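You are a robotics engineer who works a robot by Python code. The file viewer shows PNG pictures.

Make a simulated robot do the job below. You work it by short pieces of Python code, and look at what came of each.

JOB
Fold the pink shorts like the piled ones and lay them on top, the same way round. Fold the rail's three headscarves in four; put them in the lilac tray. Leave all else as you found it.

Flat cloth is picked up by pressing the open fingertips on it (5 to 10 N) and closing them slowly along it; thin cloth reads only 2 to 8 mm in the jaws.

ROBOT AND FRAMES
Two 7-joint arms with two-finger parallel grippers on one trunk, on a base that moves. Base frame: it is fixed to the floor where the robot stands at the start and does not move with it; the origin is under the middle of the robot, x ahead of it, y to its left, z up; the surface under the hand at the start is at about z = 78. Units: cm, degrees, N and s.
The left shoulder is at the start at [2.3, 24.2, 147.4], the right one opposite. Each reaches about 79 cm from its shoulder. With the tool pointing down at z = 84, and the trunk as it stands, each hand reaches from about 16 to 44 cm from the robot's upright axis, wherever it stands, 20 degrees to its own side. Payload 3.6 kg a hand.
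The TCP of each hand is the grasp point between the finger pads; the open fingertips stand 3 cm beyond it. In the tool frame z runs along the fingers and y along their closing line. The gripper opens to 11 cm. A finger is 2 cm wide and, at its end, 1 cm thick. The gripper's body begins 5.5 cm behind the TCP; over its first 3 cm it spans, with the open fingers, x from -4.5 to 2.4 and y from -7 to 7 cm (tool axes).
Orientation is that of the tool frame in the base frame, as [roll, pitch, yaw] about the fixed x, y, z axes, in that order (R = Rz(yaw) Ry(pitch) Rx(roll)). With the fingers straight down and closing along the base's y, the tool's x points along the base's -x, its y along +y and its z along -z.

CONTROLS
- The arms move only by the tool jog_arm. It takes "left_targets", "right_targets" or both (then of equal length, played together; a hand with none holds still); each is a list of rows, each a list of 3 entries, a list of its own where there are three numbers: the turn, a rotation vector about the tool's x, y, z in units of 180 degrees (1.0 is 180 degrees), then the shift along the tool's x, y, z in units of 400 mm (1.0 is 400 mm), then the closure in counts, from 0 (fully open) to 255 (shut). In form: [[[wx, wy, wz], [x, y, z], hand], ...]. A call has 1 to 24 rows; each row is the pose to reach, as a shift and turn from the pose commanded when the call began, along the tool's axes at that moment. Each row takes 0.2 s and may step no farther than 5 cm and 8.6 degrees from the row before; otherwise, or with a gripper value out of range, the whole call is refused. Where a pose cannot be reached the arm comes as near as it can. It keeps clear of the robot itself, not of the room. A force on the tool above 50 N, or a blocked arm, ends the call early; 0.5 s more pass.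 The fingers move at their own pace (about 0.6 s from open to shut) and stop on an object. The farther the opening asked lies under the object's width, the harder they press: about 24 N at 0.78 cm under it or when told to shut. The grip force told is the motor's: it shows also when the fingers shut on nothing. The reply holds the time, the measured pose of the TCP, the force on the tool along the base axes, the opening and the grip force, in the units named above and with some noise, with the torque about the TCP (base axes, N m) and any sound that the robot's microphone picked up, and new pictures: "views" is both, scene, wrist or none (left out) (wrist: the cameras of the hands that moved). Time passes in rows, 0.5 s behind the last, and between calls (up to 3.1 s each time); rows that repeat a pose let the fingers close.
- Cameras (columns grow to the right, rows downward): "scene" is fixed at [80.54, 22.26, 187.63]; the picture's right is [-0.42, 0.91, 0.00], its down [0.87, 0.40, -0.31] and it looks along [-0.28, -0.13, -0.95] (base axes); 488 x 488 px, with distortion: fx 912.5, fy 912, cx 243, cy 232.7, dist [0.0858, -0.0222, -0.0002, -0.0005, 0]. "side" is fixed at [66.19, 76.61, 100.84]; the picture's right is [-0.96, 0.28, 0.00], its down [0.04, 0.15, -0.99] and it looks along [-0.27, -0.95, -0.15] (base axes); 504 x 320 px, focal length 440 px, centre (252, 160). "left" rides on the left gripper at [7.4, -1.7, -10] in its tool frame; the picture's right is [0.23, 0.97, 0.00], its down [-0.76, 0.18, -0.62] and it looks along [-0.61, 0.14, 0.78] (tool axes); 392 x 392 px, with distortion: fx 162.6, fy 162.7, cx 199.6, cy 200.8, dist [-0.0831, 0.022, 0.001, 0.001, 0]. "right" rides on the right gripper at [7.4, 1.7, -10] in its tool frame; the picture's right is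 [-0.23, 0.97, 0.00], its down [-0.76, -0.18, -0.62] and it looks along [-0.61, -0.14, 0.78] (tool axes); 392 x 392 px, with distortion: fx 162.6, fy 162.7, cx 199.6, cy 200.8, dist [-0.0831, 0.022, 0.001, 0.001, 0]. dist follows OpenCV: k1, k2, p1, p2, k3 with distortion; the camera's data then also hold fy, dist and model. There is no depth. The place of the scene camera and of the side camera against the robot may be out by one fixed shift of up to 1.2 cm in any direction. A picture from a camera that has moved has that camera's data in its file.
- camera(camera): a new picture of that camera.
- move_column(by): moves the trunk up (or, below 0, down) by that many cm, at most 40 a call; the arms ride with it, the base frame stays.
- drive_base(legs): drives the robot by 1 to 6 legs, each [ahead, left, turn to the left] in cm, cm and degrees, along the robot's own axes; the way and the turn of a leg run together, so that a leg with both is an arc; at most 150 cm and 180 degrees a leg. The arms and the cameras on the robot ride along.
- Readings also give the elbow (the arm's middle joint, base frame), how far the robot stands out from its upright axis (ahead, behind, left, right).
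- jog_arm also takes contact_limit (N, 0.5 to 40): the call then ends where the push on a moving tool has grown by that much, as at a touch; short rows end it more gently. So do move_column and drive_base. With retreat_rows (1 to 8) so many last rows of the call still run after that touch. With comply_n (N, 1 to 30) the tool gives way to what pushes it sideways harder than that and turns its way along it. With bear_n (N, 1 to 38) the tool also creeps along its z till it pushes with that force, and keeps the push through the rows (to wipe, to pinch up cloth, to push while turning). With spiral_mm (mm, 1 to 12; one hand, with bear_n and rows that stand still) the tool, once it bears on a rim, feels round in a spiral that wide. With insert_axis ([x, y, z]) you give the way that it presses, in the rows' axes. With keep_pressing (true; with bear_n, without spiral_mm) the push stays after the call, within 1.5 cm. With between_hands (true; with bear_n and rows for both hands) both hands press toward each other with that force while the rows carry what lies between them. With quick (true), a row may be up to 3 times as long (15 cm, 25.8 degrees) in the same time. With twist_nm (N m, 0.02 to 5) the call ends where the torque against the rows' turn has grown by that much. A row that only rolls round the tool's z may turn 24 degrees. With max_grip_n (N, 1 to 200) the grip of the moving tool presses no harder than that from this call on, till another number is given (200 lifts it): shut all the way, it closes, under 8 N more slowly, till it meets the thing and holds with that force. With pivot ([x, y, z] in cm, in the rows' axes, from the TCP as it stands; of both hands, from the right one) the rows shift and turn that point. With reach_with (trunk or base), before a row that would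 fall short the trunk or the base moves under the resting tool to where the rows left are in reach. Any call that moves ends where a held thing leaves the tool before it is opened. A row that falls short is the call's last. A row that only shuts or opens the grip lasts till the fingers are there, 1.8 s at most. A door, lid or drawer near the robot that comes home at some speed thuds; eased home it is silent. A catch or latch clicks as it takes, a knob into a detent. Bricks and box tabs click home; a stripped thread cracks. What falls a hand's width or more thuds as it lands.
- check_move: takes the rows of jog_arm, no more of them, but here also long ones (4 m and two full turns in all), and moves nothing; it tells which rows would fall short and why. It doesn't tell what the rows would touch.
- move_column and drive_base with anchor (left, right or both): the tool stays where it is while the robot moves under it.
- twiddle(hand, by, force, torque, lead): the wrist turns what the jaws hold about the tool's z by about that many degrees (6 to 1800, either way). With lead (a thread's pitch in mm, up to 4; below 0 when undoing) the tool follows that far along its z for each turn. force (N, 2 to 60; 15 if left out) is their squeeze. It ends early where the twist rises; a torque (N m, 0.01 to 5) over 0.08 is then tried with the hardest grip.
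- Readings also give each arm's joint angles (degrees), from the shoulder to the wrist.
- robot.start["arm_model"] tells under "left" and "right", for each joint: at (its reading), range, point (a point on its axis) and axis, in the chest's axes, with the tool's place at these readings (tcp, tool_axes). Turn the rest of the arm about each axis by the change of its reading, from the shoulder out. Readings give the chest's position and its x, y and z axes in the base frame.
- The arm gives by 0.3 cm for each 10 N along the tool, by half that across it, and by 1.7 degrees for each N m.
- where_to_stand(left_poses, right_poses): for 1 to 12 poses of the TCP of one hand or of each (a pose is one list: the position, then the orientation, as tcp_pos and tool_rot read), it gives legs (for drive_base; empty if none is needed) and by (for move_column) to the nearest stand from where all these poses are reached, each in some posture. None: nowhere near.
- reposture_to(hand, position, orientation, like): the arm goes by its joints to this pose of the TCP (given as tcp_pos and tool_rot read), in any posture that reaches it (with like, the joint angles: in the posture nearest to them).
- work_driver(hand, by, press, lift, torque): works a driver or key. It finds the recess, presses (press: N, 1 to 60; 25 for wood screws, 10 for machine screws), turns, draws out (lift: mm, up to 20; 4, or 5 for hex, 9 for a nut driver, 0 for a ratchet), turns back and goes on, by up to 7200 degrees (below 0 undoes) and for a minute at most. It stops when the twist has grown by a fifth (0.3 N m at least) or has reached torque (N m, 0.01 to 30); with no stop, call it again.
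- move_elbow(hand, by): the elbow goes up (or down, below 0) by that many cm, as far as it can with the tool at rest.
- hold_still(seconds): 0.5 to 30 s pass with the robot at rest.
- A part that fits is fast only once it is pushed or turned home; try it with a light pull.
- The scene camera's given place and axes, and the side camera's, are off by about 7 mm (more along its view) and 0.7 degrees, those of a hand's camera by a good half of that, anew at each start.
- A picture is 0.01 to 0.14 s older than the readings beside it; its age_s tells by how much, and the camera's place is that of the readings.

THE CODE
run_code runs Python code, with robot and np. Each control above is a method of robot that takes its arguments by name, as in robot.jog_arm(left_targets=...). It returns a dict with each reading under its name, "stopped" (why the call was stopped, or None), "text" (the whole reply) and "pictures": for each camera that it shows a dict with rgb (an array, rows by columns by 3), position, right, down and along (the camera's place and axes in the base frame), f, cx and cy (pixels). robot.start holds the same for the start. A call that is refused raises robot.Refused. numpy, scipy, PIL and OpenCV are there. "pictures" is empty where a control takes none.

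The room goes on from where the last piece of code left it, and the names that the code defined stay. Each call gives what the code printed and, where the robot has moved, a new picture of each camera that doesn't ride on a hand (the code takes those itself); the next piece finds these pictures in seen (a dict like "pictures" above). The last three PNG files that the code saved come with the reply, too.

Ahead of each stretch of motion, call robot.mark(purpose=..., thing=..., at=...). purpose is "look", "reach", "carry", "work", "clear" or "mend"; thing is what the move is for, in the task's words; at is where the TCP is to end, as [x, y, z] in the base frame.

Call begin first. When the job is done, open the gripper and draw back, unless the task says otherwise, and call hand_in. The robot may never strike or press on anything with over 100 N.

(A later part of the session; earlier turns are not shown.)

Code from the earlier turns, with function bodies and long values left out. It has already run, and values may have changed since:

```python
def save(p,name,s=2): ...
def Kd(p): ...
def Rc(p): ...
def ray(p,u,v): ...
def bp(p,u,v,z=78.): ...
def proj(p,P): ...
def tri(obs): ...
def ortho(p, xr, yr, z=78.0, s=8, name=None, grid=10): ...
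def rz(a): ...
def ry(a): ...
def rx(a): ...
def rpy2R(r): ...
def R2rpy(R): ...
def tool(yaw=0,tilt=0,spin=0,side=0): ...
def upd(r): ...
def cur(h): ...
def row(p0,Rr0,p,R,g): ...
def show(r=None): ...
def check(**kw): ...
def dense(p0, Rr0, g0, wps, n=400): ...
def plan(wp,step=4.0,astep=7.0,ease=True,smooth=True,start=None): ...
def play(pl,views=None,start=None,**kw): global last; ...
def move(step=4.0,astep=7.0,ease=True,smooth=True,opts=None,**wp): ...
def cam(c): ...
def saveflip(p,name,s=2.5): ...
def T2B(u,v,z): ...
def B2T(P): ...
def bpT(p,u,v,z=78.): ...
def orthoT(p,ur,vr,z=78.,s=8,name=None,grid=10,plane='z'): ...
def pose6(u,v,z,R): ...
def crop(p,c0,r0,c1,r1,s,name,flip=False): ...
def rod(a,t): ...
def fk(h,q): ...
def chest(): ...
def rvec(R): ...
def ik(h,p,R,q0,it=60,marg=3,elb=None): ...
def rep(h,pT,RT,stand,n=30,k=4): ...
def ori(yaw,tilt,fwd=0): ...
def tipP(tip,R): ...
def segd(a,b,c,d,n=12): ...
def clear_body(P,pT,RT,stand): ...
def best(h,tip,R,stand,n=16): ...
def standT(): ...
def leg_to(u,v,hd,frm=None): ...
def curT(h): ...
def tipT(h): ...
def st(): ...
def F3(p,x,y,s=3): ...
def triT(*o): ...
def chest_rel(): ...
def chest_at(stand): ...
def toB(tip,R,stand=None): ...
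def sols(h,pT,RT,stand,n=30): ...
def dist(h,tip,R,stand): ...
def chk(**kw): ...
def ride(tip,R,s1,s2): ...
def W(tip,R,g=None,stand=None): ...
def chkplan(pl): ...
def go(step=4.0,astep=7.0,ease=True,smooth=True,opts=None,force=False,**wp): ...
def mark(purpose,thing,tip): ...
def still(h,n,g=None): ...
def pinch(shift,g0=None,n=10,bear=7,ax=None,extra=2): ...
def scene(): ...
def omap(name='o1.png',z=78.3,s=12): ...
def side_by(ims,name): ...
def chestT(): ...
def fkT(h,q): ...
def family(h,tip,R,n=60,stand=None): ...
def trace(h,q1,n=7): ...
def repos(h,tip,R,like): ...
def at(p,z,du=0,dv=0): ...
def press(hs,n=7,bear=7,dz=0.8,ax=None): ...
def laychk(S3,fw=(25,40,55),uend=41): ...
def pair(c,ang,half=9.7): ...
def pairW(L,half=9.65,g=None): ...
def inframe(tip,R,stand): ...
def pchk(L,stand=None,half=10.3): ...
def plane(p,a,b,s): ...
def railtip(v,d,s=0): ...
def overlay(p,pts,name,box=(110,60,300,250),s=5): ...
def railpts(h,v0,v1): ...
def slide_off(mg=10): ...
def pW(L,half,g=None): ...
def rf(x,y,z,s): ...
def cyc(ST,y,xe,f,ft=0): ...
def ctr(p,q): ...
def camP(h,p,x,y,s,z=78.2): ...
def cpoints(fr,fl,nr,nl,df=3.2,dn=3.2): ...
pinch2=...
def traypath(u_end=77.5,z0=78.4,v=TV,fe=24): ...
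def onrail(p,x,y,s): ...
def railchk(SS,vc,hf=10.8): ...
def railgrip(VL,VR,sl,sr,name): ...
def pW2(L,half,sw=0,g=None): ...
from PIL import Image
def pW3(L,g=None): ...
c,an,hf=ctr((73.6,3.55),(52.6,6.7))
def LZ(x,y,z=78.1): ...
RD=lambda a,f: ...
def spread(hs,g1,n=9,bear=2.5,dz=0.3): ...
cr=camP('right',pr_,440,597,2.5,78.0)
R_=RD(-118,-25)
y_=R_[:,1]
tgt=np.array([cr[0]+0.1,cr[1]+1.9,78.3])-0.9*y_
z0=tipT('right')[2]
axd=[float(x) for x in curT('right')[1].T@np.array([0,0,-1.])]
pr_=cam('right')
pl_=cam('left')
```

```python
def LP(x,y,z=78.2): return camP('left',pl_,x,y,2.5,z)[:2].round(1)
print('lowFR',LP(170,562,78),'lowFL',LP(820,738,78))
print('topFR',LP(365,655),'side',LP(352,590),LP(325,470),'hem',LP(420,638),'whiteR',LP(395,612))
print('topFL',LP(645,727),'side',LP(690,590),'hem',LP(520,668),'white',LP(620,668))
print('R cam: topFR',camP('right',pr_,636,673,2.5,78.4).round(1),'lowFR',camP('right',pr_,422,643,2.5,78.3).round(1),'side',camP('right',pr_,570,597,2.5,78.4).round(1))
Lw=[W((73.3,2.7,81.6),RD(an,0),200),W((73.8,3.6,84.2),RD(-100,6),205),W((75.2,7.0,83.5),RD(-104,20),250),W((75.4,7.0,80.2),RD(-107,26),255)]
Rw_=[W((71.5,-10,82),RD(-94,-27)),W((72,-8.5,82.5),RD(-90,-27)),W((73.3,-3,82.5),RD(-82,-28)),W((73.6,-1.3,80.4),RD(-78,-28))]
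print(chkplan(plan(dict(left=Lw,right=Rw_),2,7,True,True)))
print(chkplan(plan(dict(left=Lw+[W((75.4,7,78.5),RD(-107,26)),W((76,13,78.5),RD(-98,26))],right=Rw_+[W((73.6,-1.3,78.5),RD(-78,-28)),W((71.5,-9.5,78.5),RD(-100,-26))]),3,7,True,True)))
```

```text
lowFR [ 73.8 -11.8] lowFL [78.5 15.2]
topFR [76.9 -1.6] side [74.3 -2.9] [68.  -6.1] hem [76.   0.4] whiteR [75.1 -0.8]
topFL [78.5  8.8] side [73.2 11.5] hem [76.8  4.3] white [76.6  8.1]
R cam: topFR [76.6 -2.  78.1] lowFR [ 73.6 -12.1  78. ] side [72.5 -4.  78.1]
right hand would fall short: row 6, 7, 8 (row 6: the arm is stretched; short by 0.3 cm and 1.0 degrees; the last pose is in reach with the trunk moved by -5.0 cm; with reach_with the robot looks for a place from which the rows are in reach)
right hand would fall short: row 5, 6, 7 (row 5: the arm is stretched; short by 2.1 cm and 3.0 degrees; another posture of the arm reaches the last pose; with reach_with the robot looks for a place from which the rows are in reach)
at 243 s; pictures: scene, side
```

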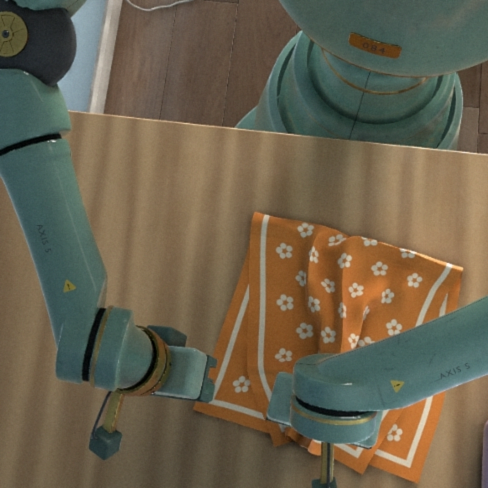

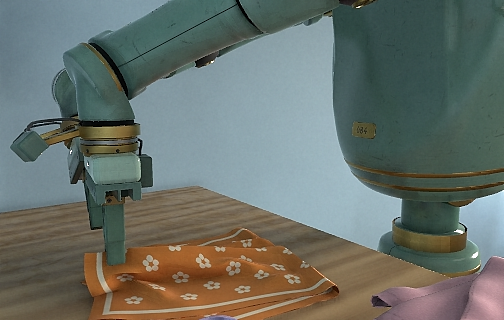

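```python
Lw=[W((73.3,2.7,81.6),RD(an,0),200),W((73.8,3.8,84.2),RD(-100,6),205),W((75.1,7.6,83.5),RD(-104,20),250),W((75.3,7.85,80.0),RD(-107,26),255)]
Rw_=[W((71.5,-10,82),RD(-94,-27)),W((72,-8.5,82.5),RD(-98,-27)),W((73.5,-3,82.5),RD(-104,-28)),W((73.9,-1.5,80.0),RD(-106,-28))]
t=chkplan(plan(dict(left=Lw+[W((75.3,7.85,78.5),RD(-107,26)),W((75.6,13.4,78.5),RD(-98,26))],right=Rw_+[W((73.9,-1.35,78.4),RD(-106,-28)),W((71.8,-9.7,78.4),RD(-125,-26))]),3,7,True,True)); print(t)
if 'every row' in t:
    mark('mend','orange headscarf',(75.3,7.85,78.5))
    go(step=0.6,left=Lw[:1]); 
    go(step=1.8,left=Lw[1:],right=Rw_[1:]); st()
    pr_=cam('right'); saveflip(pr_,'r.png',2.5)
    pl_=cam('left');saveflip(pl_,'l.png',2.5)
    p=omap()
```

```text
every row is in reach
t 245.4 stopped None stand [ 18.    6.9 -12.3] zc 123.51 out [67.0, 33.0, 41.0, 30.0]
  left tip [75.3  7.8 80. ] z [-0.13 -0.42 -0.9 ] y [-0.27 -0.86  0.44] F [0.1, 0.0, 0.2] open 0.0 gf 9.9 elb [ 57.  34. 110.] q [68, 24, -83, 55, 118, -73, -144]
  right tip [73.9 -1.5 80. ] z [ 0.14  0.45 -0.88] y [-0.24 -0.85 -0.47] F [-0.1, 0.4, -0.3] open 0.0 gf 18.2 elb [ 46. -23. 109.] q [70, 4, -88, 45, -102, 61, 19]
at 245 s; pictures: scene, side, r.png, l.png, o1.png
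```

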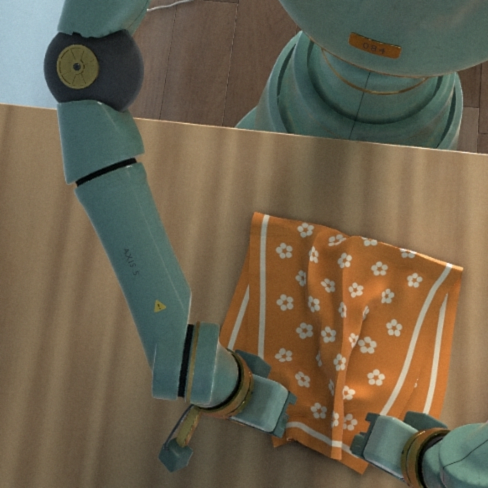

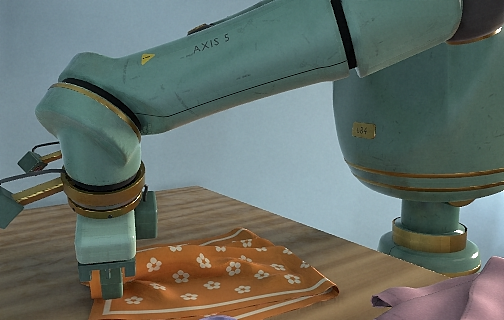

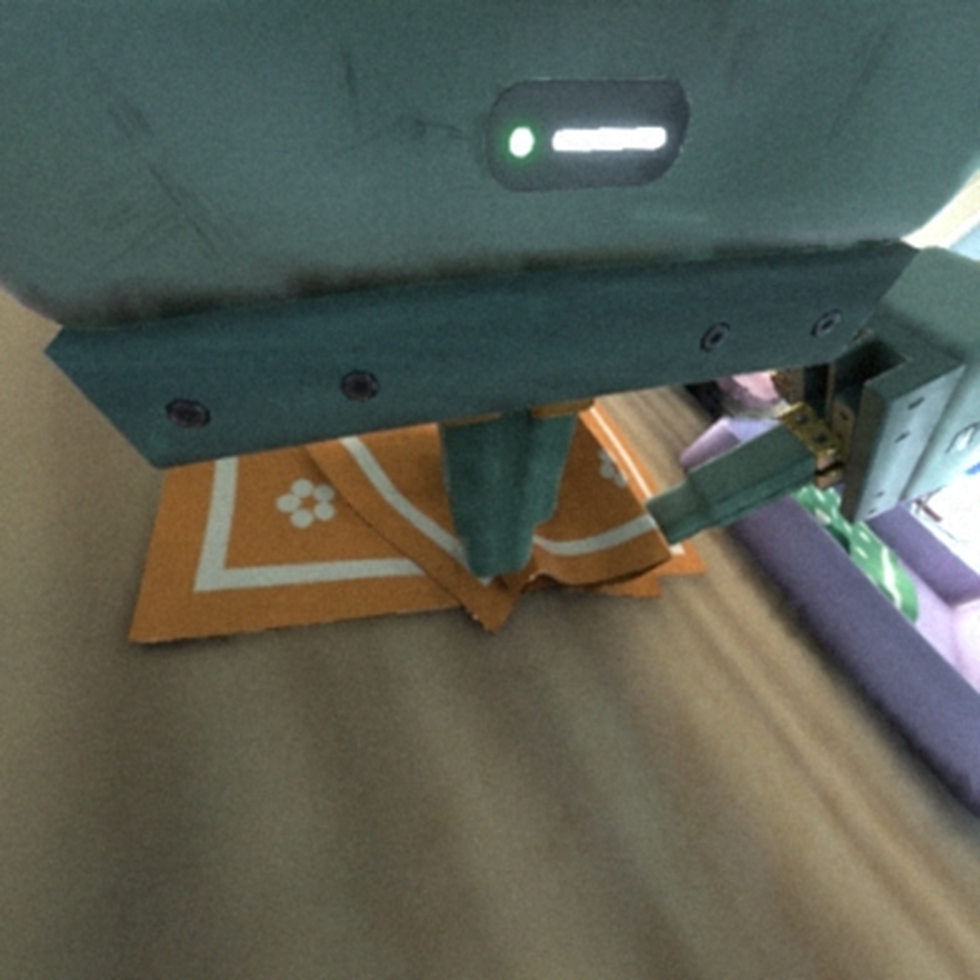

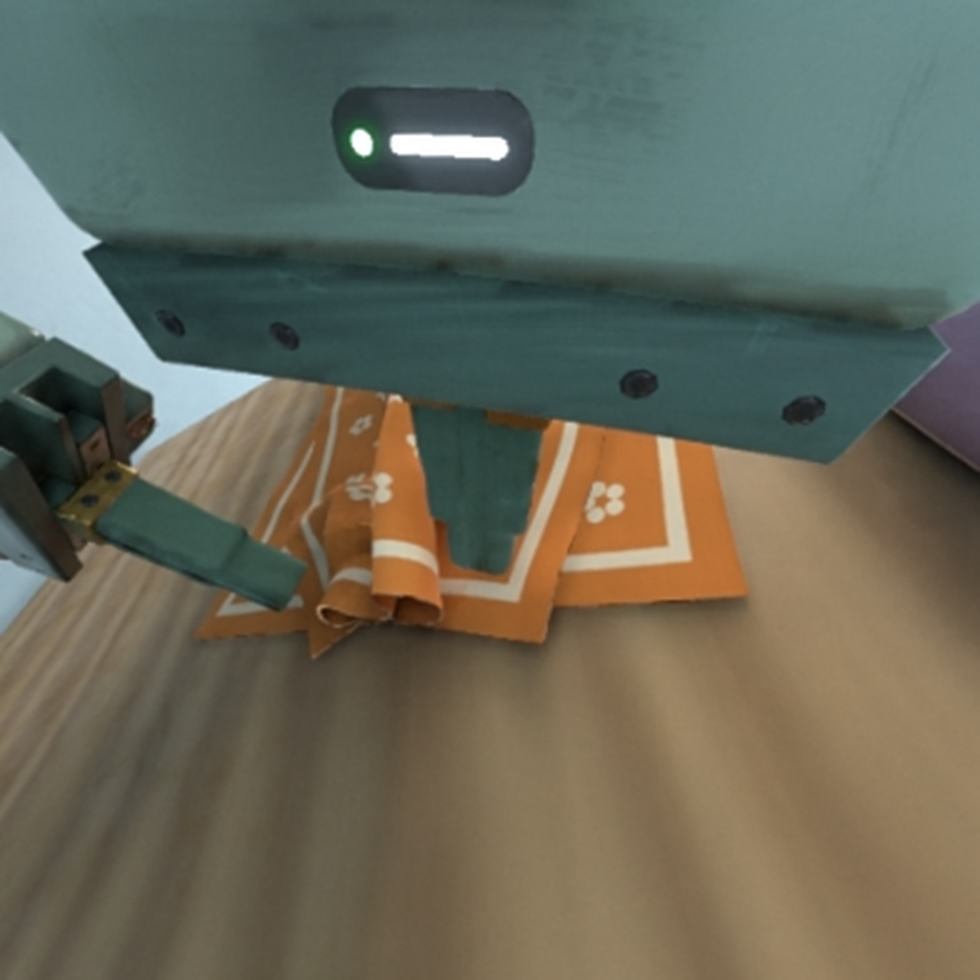

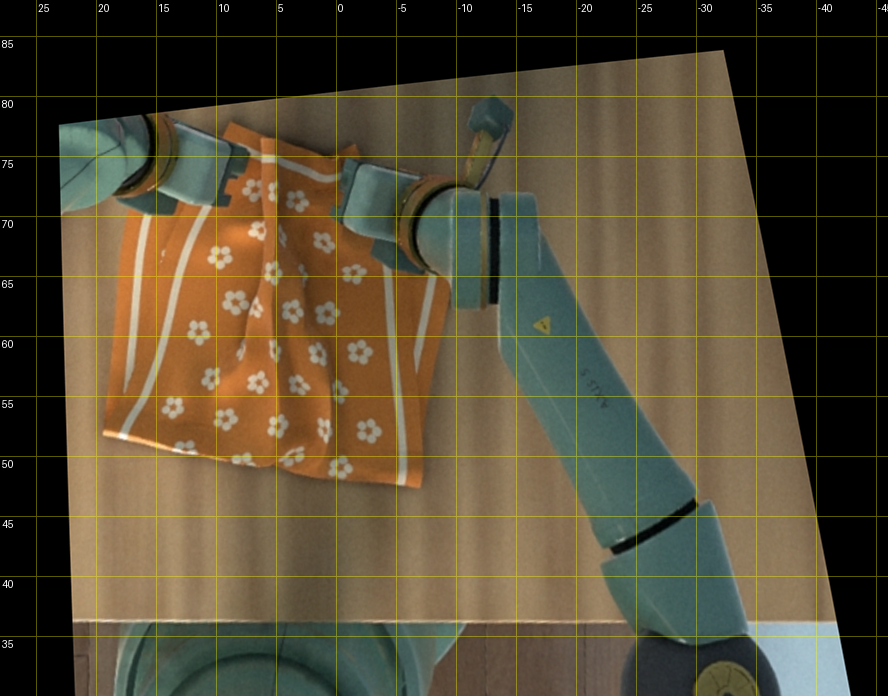

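```python
go(step=1.0,opts=dict(contact_limit=2.5),left=[W((75.3,7.85,78.8),RD(-107,26))],right=[W((73.9,-1.5,78.8),RD(-106,-28))]); st()
press(['left','right'],n=4,bear=2.5,dz=0.35); st()
zl,zr=tipT('left')[2],tipT('right')[2]
go(step=0.9,astep=4,opts=dict(bear_n=2.5),left=[W((75.5,11.0,zl),RD(-102,26))],right=[W((73.2,-6.0,zr),RD(-116,-27))]); st()
pr_=cam('right'); saveflip(pr_,'r.png',2.5)
pl_=cam('left');saveflip(pl_,'l.png',2.5)
p=omap()
```

```text
t 246.5 stopped None stand [ 18.    6.9 -12.3] zc 123.51 out [67.0, 33.0, 40.0, 30.0]
  left tip [75.4  7.9 78.8] z [-0.13 -0.42 -0.9 ] y [-0.26 -0.86  0.44] F [0.1, 0.1, 0.3] open 0.0 gf 10.7 elb [ 57.  33. 109.] q [67, 23, -82, 51, 118, -73, -146]
  right tip [73.9 -1.5 78.8] z [ 0.13  0.45 -0.88] y [-0.25 -0.85 -0.47] F [-0.5, -0.2, -0.2] open 0.0 gf 19.2 elb [ 46. -22. 109.] q [68, 2, -87, 41, -102, 61, 16]
t 247.5 stopped None stand [ 18.    6.9 -12.3] zc 123.52 out [67.0, 33.0, 40.0, 30.0]
  left tip [75.3  7.8 78.4] z [-0.13 -0.42 -0.9 ] y [-0.26 -0.86  0.44] F [-0.1, 0.6, 2.0] open 0.0 gf 10.7 elb [ 57.  33. 109.] q [67, 22, -82, 50, 118, -72, -146]
  right tip [74.  -1.4 78.4] z [ 0.13  0.45 -0.88] y [-0.25 -0.85 -0.47] F [-0.6, -0.8, 3.5] open 0.0 gf 19.4 elb [ 46. -21. 109.] q [68, 1, -87, 38, -101, 61, 15]
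t 249.3 stopped None stand [ 18.    6.9 -12.3] zc 123.52 out [66.0, 33.0, 43.0, 34.0]
  left tip [75.4 10.5 78.3] z [-0.08 -0.44 -0.9 ] y [-0.19 -0.88  0.44] F [2.0, -3.6, 8.4] open 0.0 gf 10.5 elb [ 56.  36. 109.] q [65, 28, -82, 57, 115, -68, -142]
  right tip [73.3 -5.2 78.3] z [ 0.2   0.42 -0.88] y [-0.38 -0.8  -0.47] F [-1.9, 7.2, 15.0] open 0.0 gf 18.4 elb [ 45. -26. 108.] q [68, 11, -88, 52, -106, 56, 32]
at 249 s; pictures: scene, side, r.png, l.png, o1.png
```

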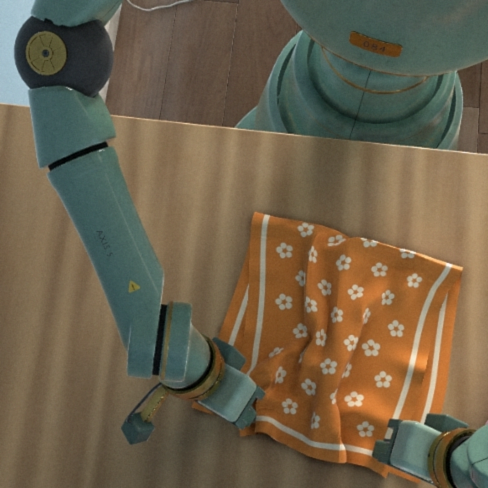

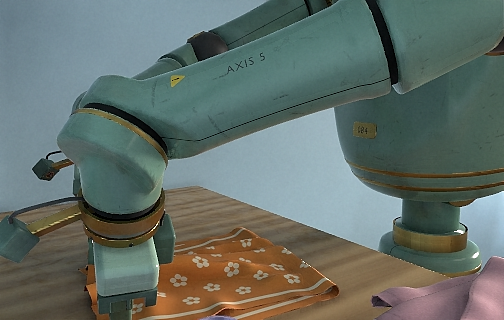

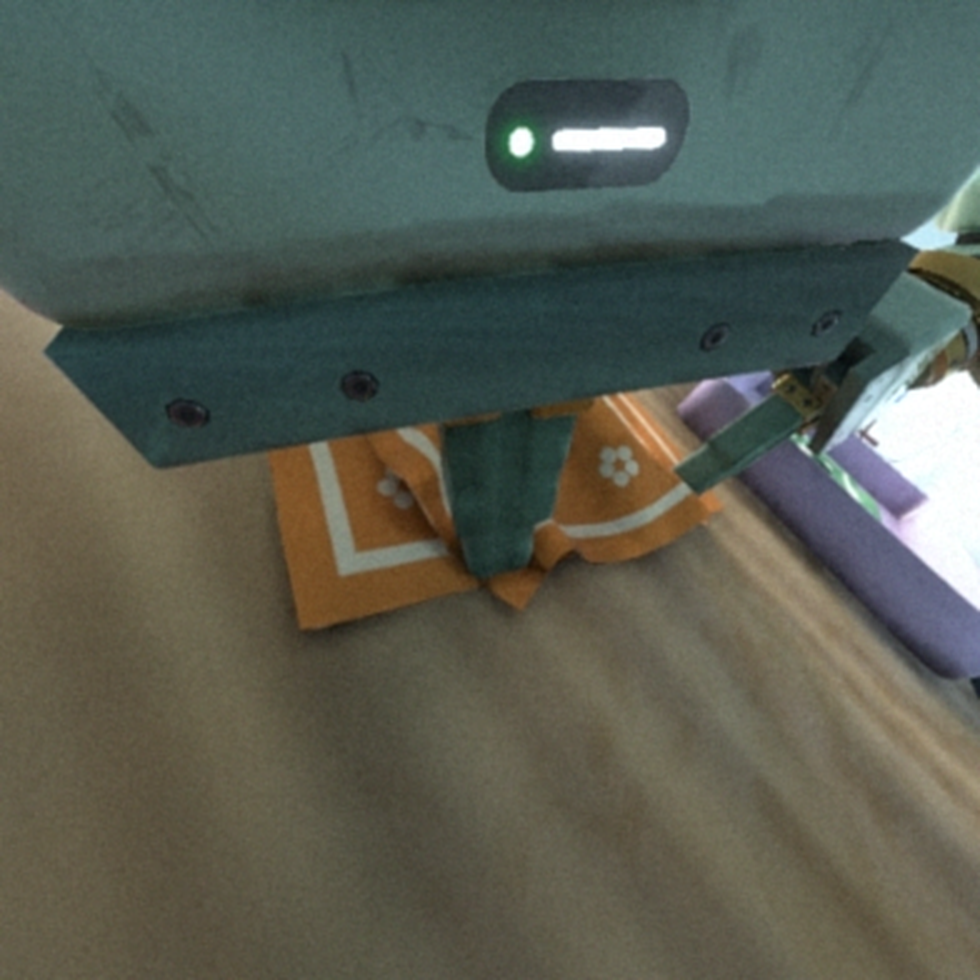

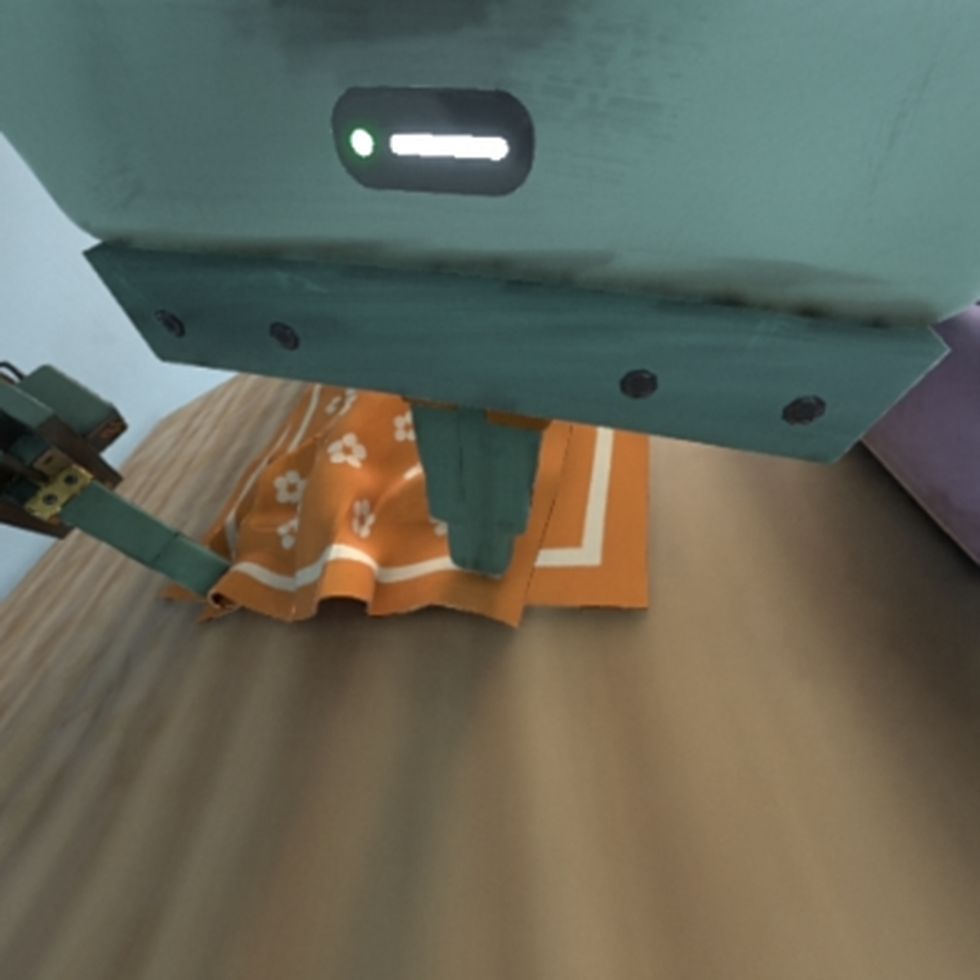

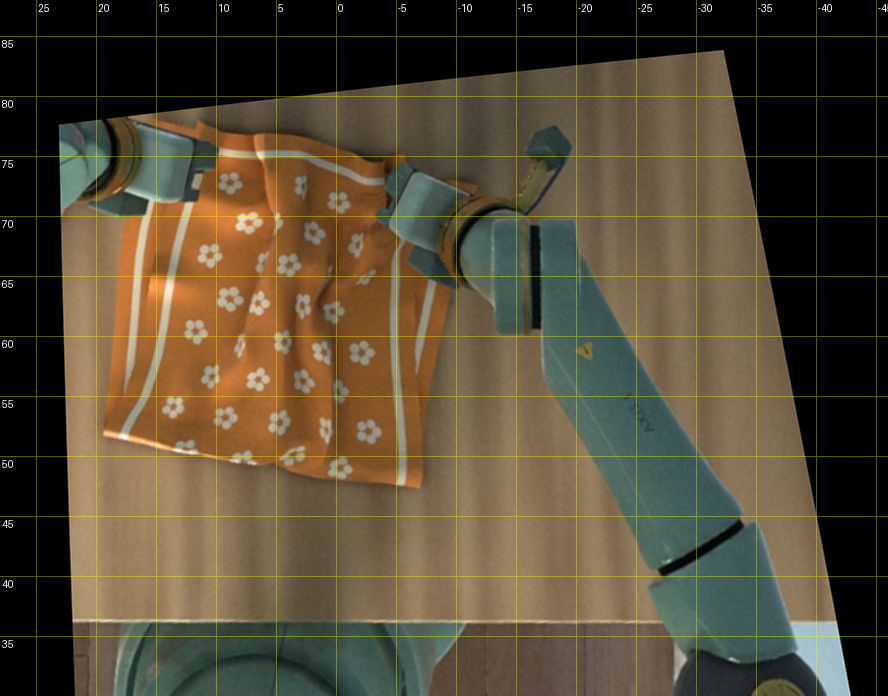

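```python
dl=camP('left',pl_,647,607,2.5,78.0)-camP('left',pl_,517,627,2.5,78.15)
dr=camP('right',pr_,302,630,2.5,78.3)-camP('right',pr_,522,610,2.5,78.4)
print(dl,dr)
tl,tr=tipT('left'),tipT('right')
go(step=0.9,astep=4,left=[W(tl+np.array([0,0.2,0.2]),RD(-101,26)),W(tl+np.array([0.3,dl[1]-0.6,0.2]),RD(-98,26))],
   right=[W(tr+np.array([-0.1,-0.2,0.38]),RD(-117,-27)),W(tr+np.array([-1.3,-4.3,0.38]),RD(-130,-26))]); st()
pr_=cam('right'); saveflip(pr_,'r.png',2.5)
pl_=cam('left');saveflip(pl_,'l.png',2.5)
p=omap()
```

```text
[-0.00417346  3.78963257 -0.15      ] [-2.66288973 -6.30335382 -0.1       ]
t 251.3 stopped None stand [ 18.    6.9 -12.3] zc 123.5 out [65.0, 33.0, 46.0, 39.0]
  left tip [75.7 13.9 78.3] z [-0.06 -0.43 -0.9 ] y [-0.12 -0.89  0.44] F [0.8, -2.2, 4.6] open 0.0 gf 10.2 elb [ 55.  39. 109.] q [64, 33, -81, 61, 115, -68, -140]
  right tip [72.  -9.8 78.3] z [ 0.28  0.32 -0.9 ] y [-0.58 -0.69 -0.43] F [-0.2, 2.3, 4.7] open 0.0 gf 19.1 elb [ 43. -31. 109.] q [68, 21, -91, 67, -119, 53, 61]
at 251 s; pictures: scene, side, r.png, l.png, o1.png
```

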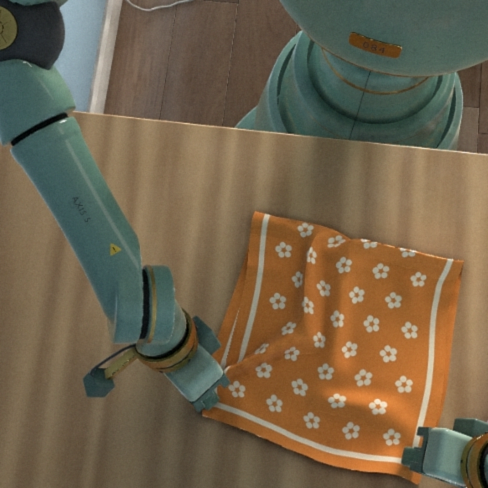

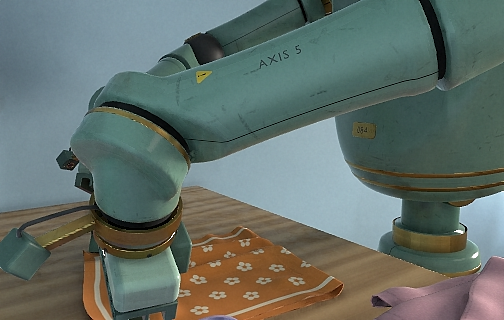

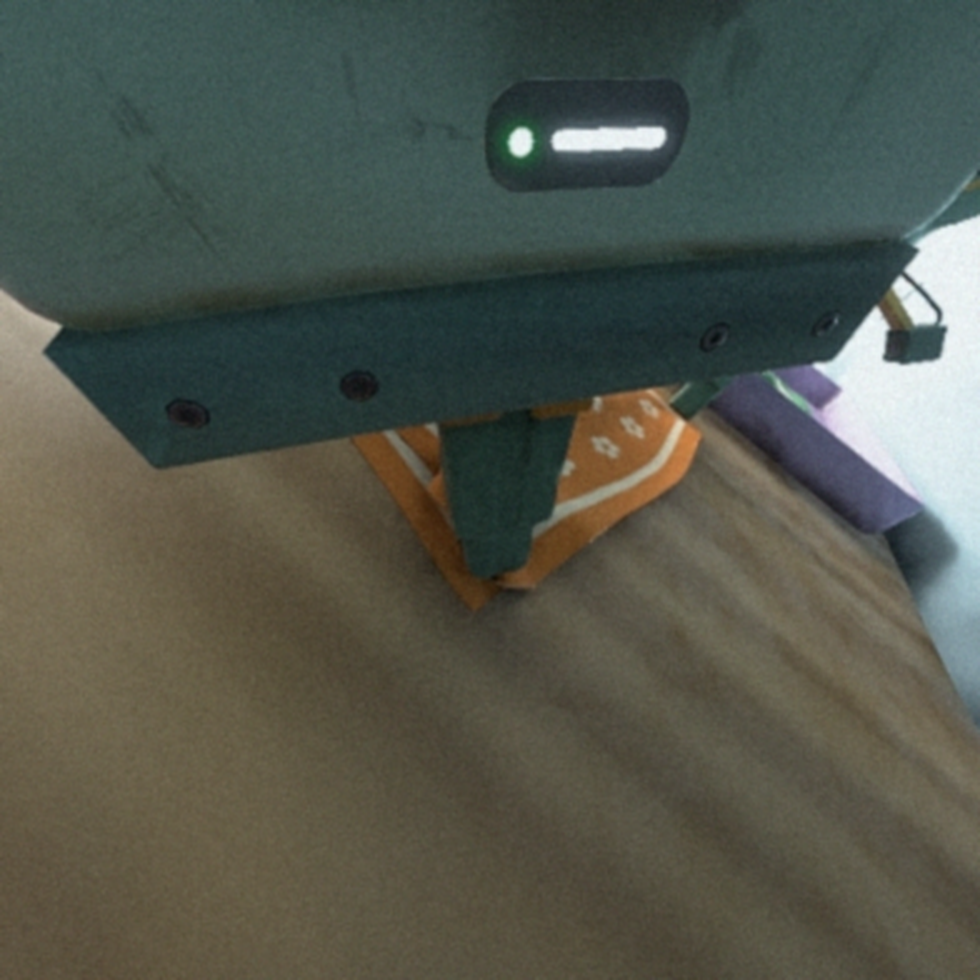

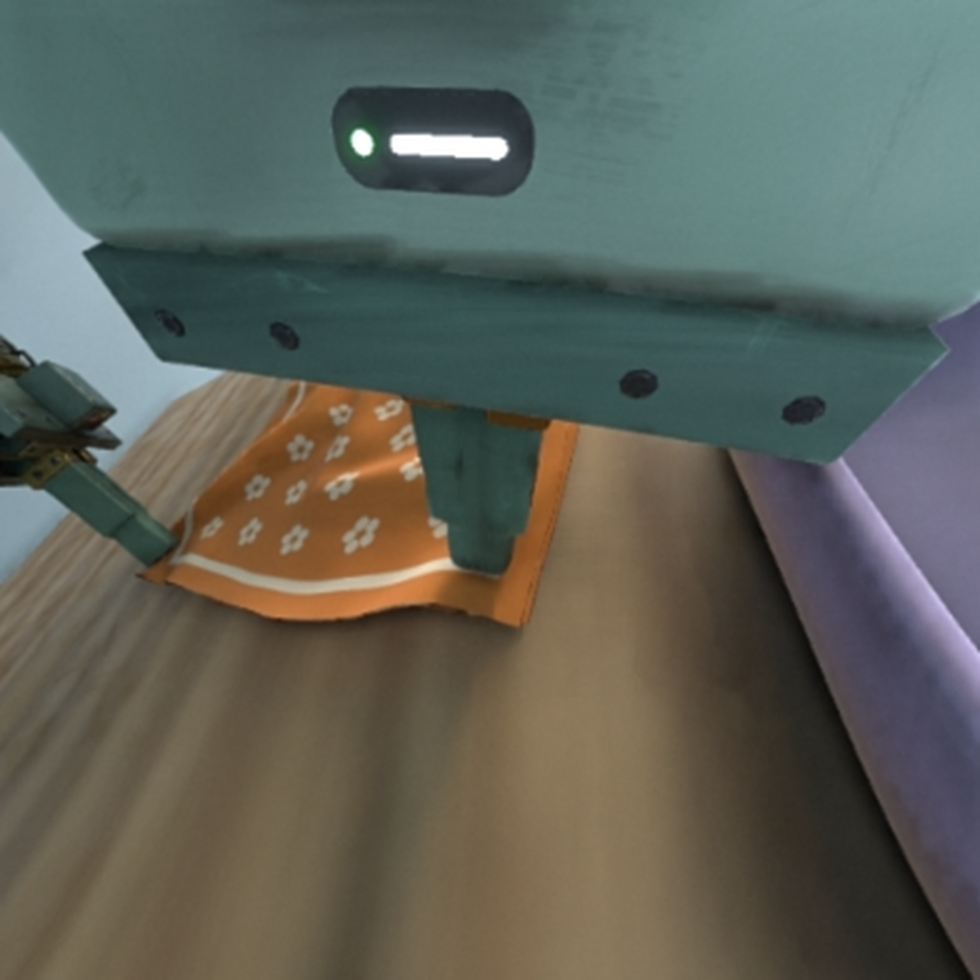

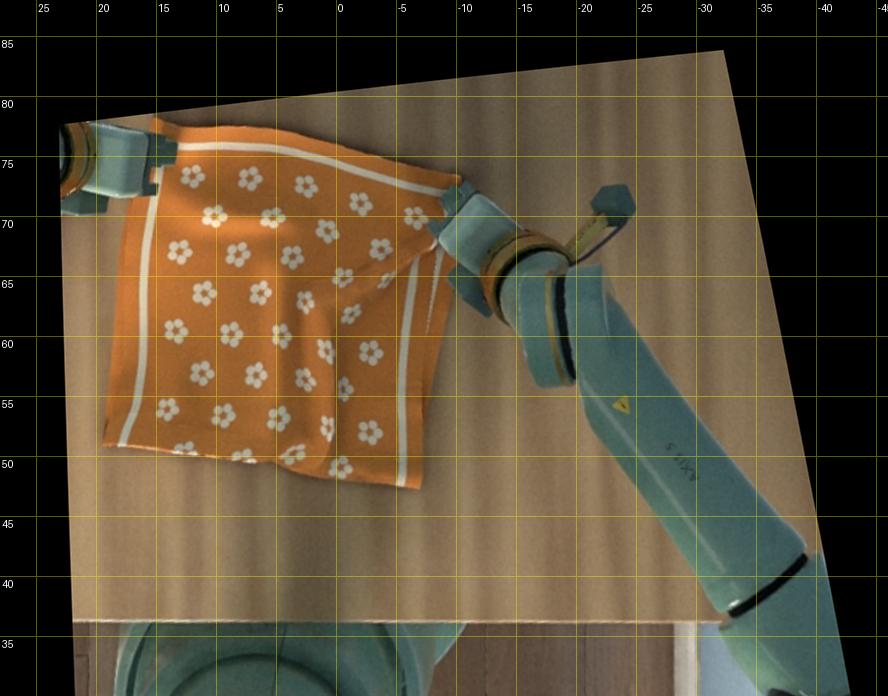

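```python
c,an,hf=ctr((72.9,2.3),(52.8,5.0)); print(c,an,hf)
l,r_=pair((c[0],c[1],83),an,hf)
mark('reach','orange headscarf',(c[0],c[1],78))
go(step=3,left=[W((75.7,13.8,81),RD(-98,25),240),W((74.8,10,83.5),RD(-98,16),170),W((73.4,4.5,84),RD(an,5),110),W(l,RD(an,0),105)],
   right=[W((71.8,-9.8,81),RD(-128,-25),240),W((63,-7,84),RD(-115,-15),170),W((54.5,1.5,84.5),RD(-101,-4),110),W(r_,RD(an,0),105)]); st()
pl_,pr_=cam('left'),cam('right')
saveflip(pl_,'l.png',2.5); saveflip(pr_,'r.png',2.5)
p=omap()
```

```text
[62.85  3.65] -97.65065095535941 10.140266268693347
t 254.2 stopped None stand [ 18.    6.9 -12.3] zc 123.49 out [65.0, 33.0, 34.0, 30.0]
  left tip [72.9  2.4 82.7] z [-0.01  0.01 -1.  ] y [-0.13 -0.99 -0.01] F [0.1, 0.5, 0.2] open 6.3 gf 0.2 elb [ 58.  26. 114.] q [79, 10, -97, 59, 106, -87, -98]
  right tip [52.8  4.8 82.7] z [-0.01 -0.   -1.  ] y [-0.13 -0.99  0.  ] F [-0.1, 0.4, 0.1] open 6.3 gf 0.0 elb [ 48. -22. 114.] q [81, 2, -109, 95, -132, 86, 69]
at 254 s; pictures: scene, side, l.png, r.png, o1.png
```

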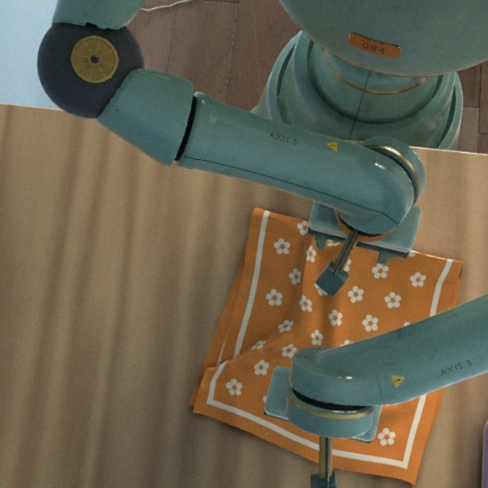

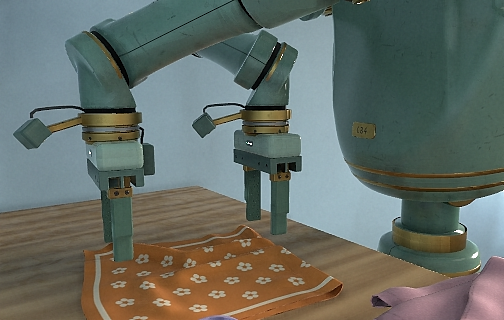

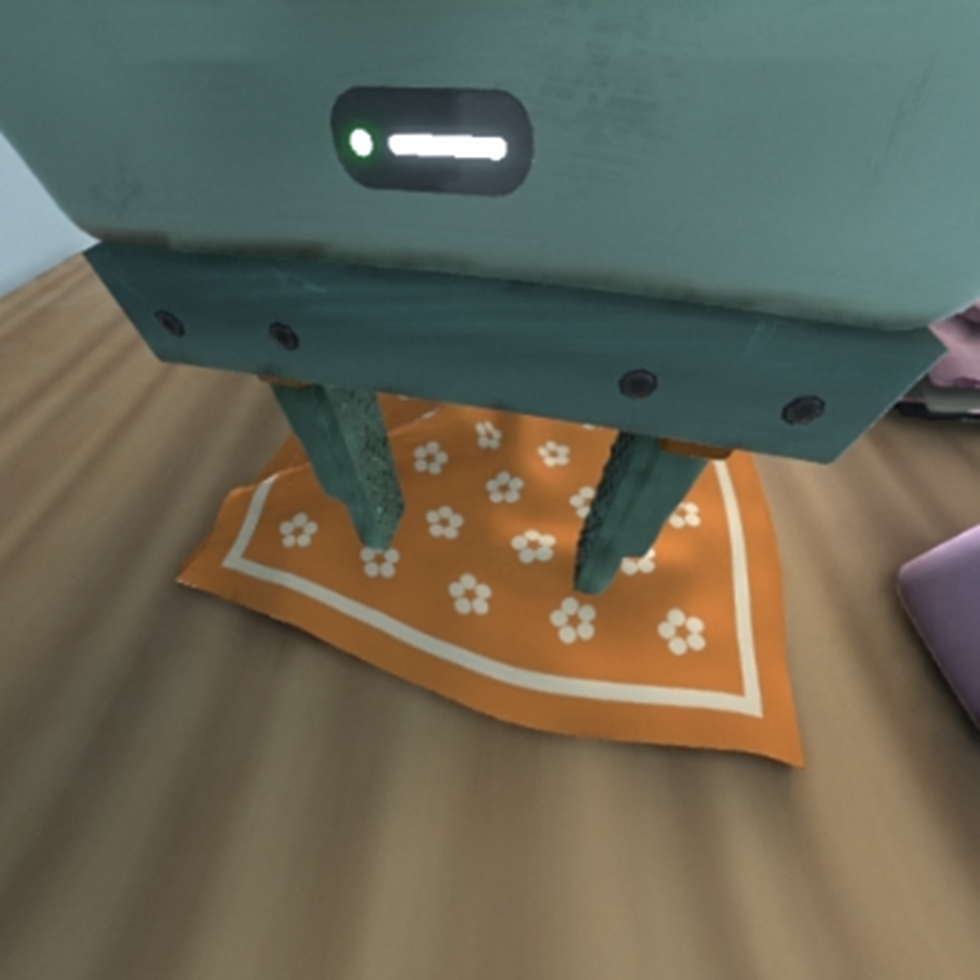

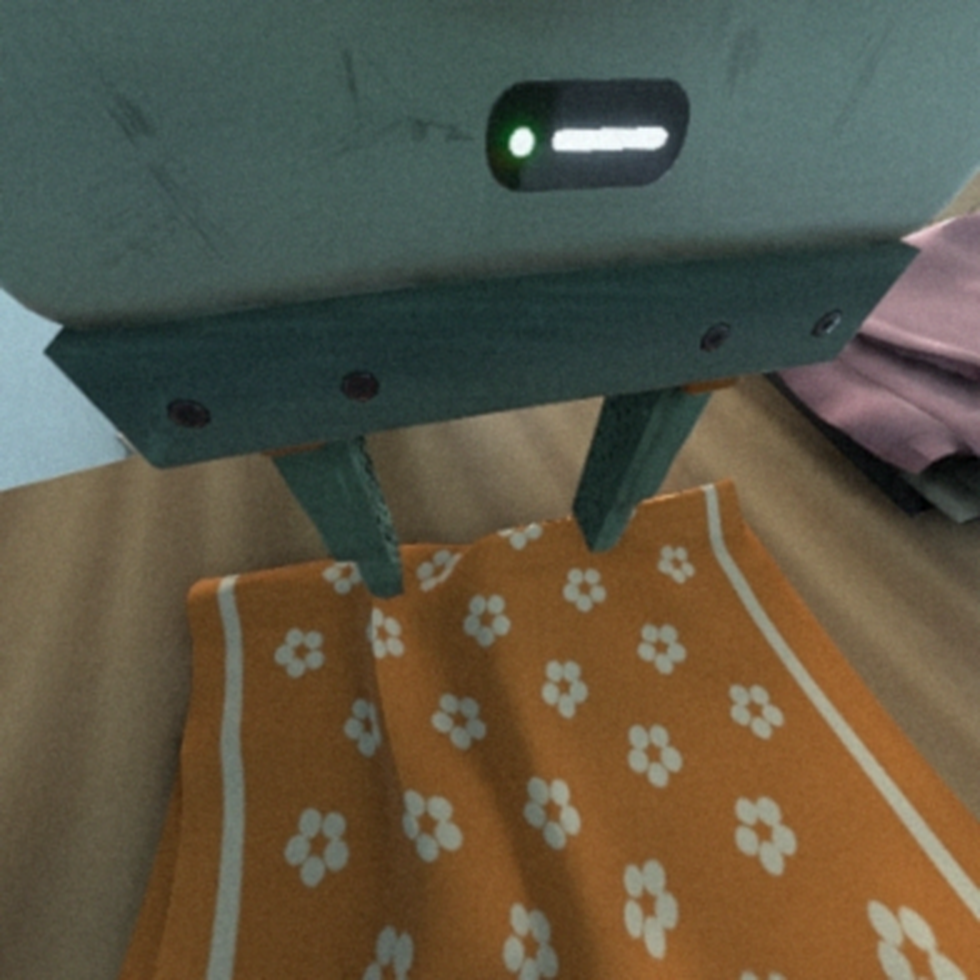

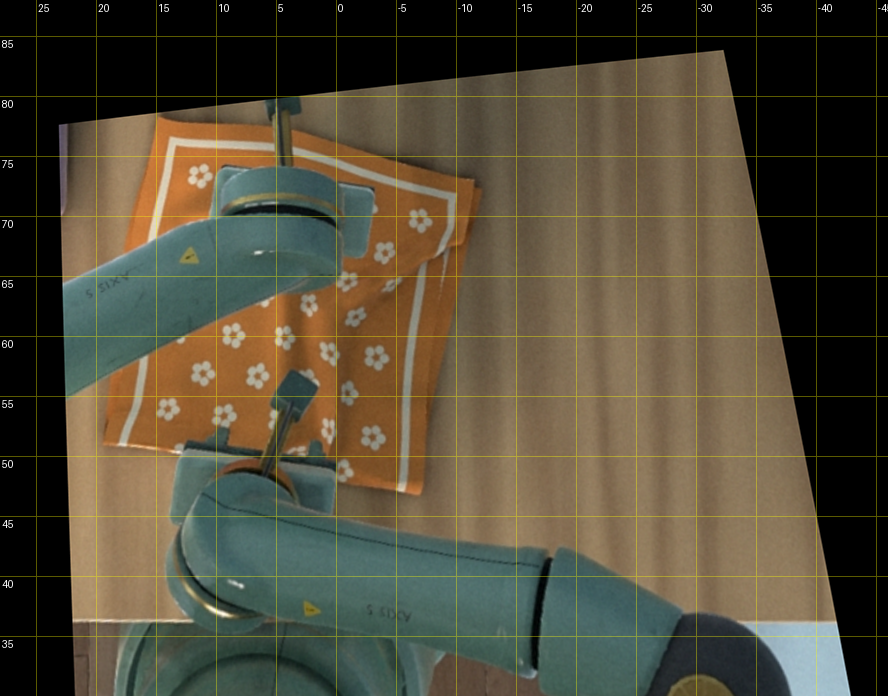

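```python
fr2=camP('left',pl_,180,578,2.5); fl2=camP('left',pl_,803,768,2.5)
nr2=camP('right',pr_,189,590,2.5,78.5); nl2=camP('right',pr_,731,479,2.5,78.5)
print(fr2,fl2,nr2,nl2, camP('left',pl_,470,595,2.5), camP('right',pr_,487,619,2.5,78.6),camP('right',pr_,584,589,2.5,78.4))
pf2,pn2=cpoints(fr2,fl2,nr2,nl2); print(pf2,pn2)
```

```text
[ 73.85023165 -11.99052102  78.19928445] [78.81967504 14.84223733 78.19928445] [48.10408244 -8.3269645  78.50296704] [51.73350341 19.45352518 78.50296704] [73.10042665  1.81768181 78.19928445] [54.00568651  4.01443506 78.60296704] [54.24932026  8.6062119  78.40296704]
[73.17349571  1.92102039] [53.08025056  5.06811811]
at 254 s; pictures: none, as the robot has not moved
```

```python
c,an,hf=ctr((72.9,1.9),(53.2,4.7)); print(c,an,hf)
go(step=2.0,opts=dict(contact_limit=8),**pW([((c[0],c[1],79.0),an,0)],hf,105)); st()
mark('work','orange headscarf',(c[0],c[1],78))
press(['left','right'],n=6,bear=9,dz=0.8); st()
pinch2(n=12,bear=9,mg=16); st()
pl_,pr_=cam('left'),cam('right')
saveflip(pl_,'l.png',2.5); saveflip(pr_,'r.png',2.5)
p=cam('side'); Image.fromarray(p['rgb']).resize((1008,640),Image.LANCZOS).save('side.png')
```

```text
[63.05  3.3 ] -98.08938041395298 9.948994924111682
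t 256.2 stopped None stand [ 18.    6.9 -12.3] zc 123.49 out [65.0, 33.0, 32.0, 30.0]
  left tip [72.9  1.9 78.9] z [ 0. -0. -1.] y [-0.14 -0.99 -0.  ] F [0.0, 0.4, 0.4] open 6.3 gf 0.0 elb [ 57.  24. 111.] q [75, 6, -97, 52, 102, -83, -103]
  right tip [53.2  4.7 79. ] z [ 0.  0. -1.] y [-0.14 -0.99 -0.  ] F [-0.1, -0.2, 0.5] open 6.3 gf 0.1 elb [ 48. -22. 112.] q [77, 1, -111, 90, -134, 82, 69]
t 257.7 stopped None stand [ 18.    6.9 -12.3] zc 123.49 out [65.0, 33.0, 31.0, 30.0]
  left tip [73.   1.9 77.9] z [ 0.01 -0.   -1.  ] y [-0.14 -0.99 -0.  ] F [-1.2, 2.4, 10.0] open 6.3 gf 0.2 elb [ 57.  23. 111.] q [73, 5, -96, 49, 100, -81, -105]
  right tip [53.2  4.7 78. ] z [ 0.01 -0.   -1.  ] y [-0.14 -0.99 -0.  ] F [1.0, -0.4, 6.3] open 6.3 gf 0.1 elb [ 48. -21. 111.] q [76, 0, -112, 88, -135, 81, 69]
t 262.9 stopped None stand [ 18.    6.9 -12.3] zc 123.5 out [65.0, 33.0, 31.0, 30.0]
  left tip [72.9  1.8 77.9] z [ 0.01 -0.   -1.  ] y [-0.14 -0.99  0.  ] F [-0.7, -0.2, 8.0] open 0.42 gf 12.7 elb [ 57.  24. 111.] q [73, 5, -96, 49, 100, -82, -105]
  right tip [53.2  4.7 78. ] z [ 0.  0. -1.] y [-0.14 -0.99 -0.  ] F [0.5, 1.3, 8.9] open 1.34 gf 13.4 elb [ 48. -21. 111.] q [76, 1, -112, 88, -134, 81, 68]
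at 263 s; pictures: scene, side, l.png, r.png, side.png
```

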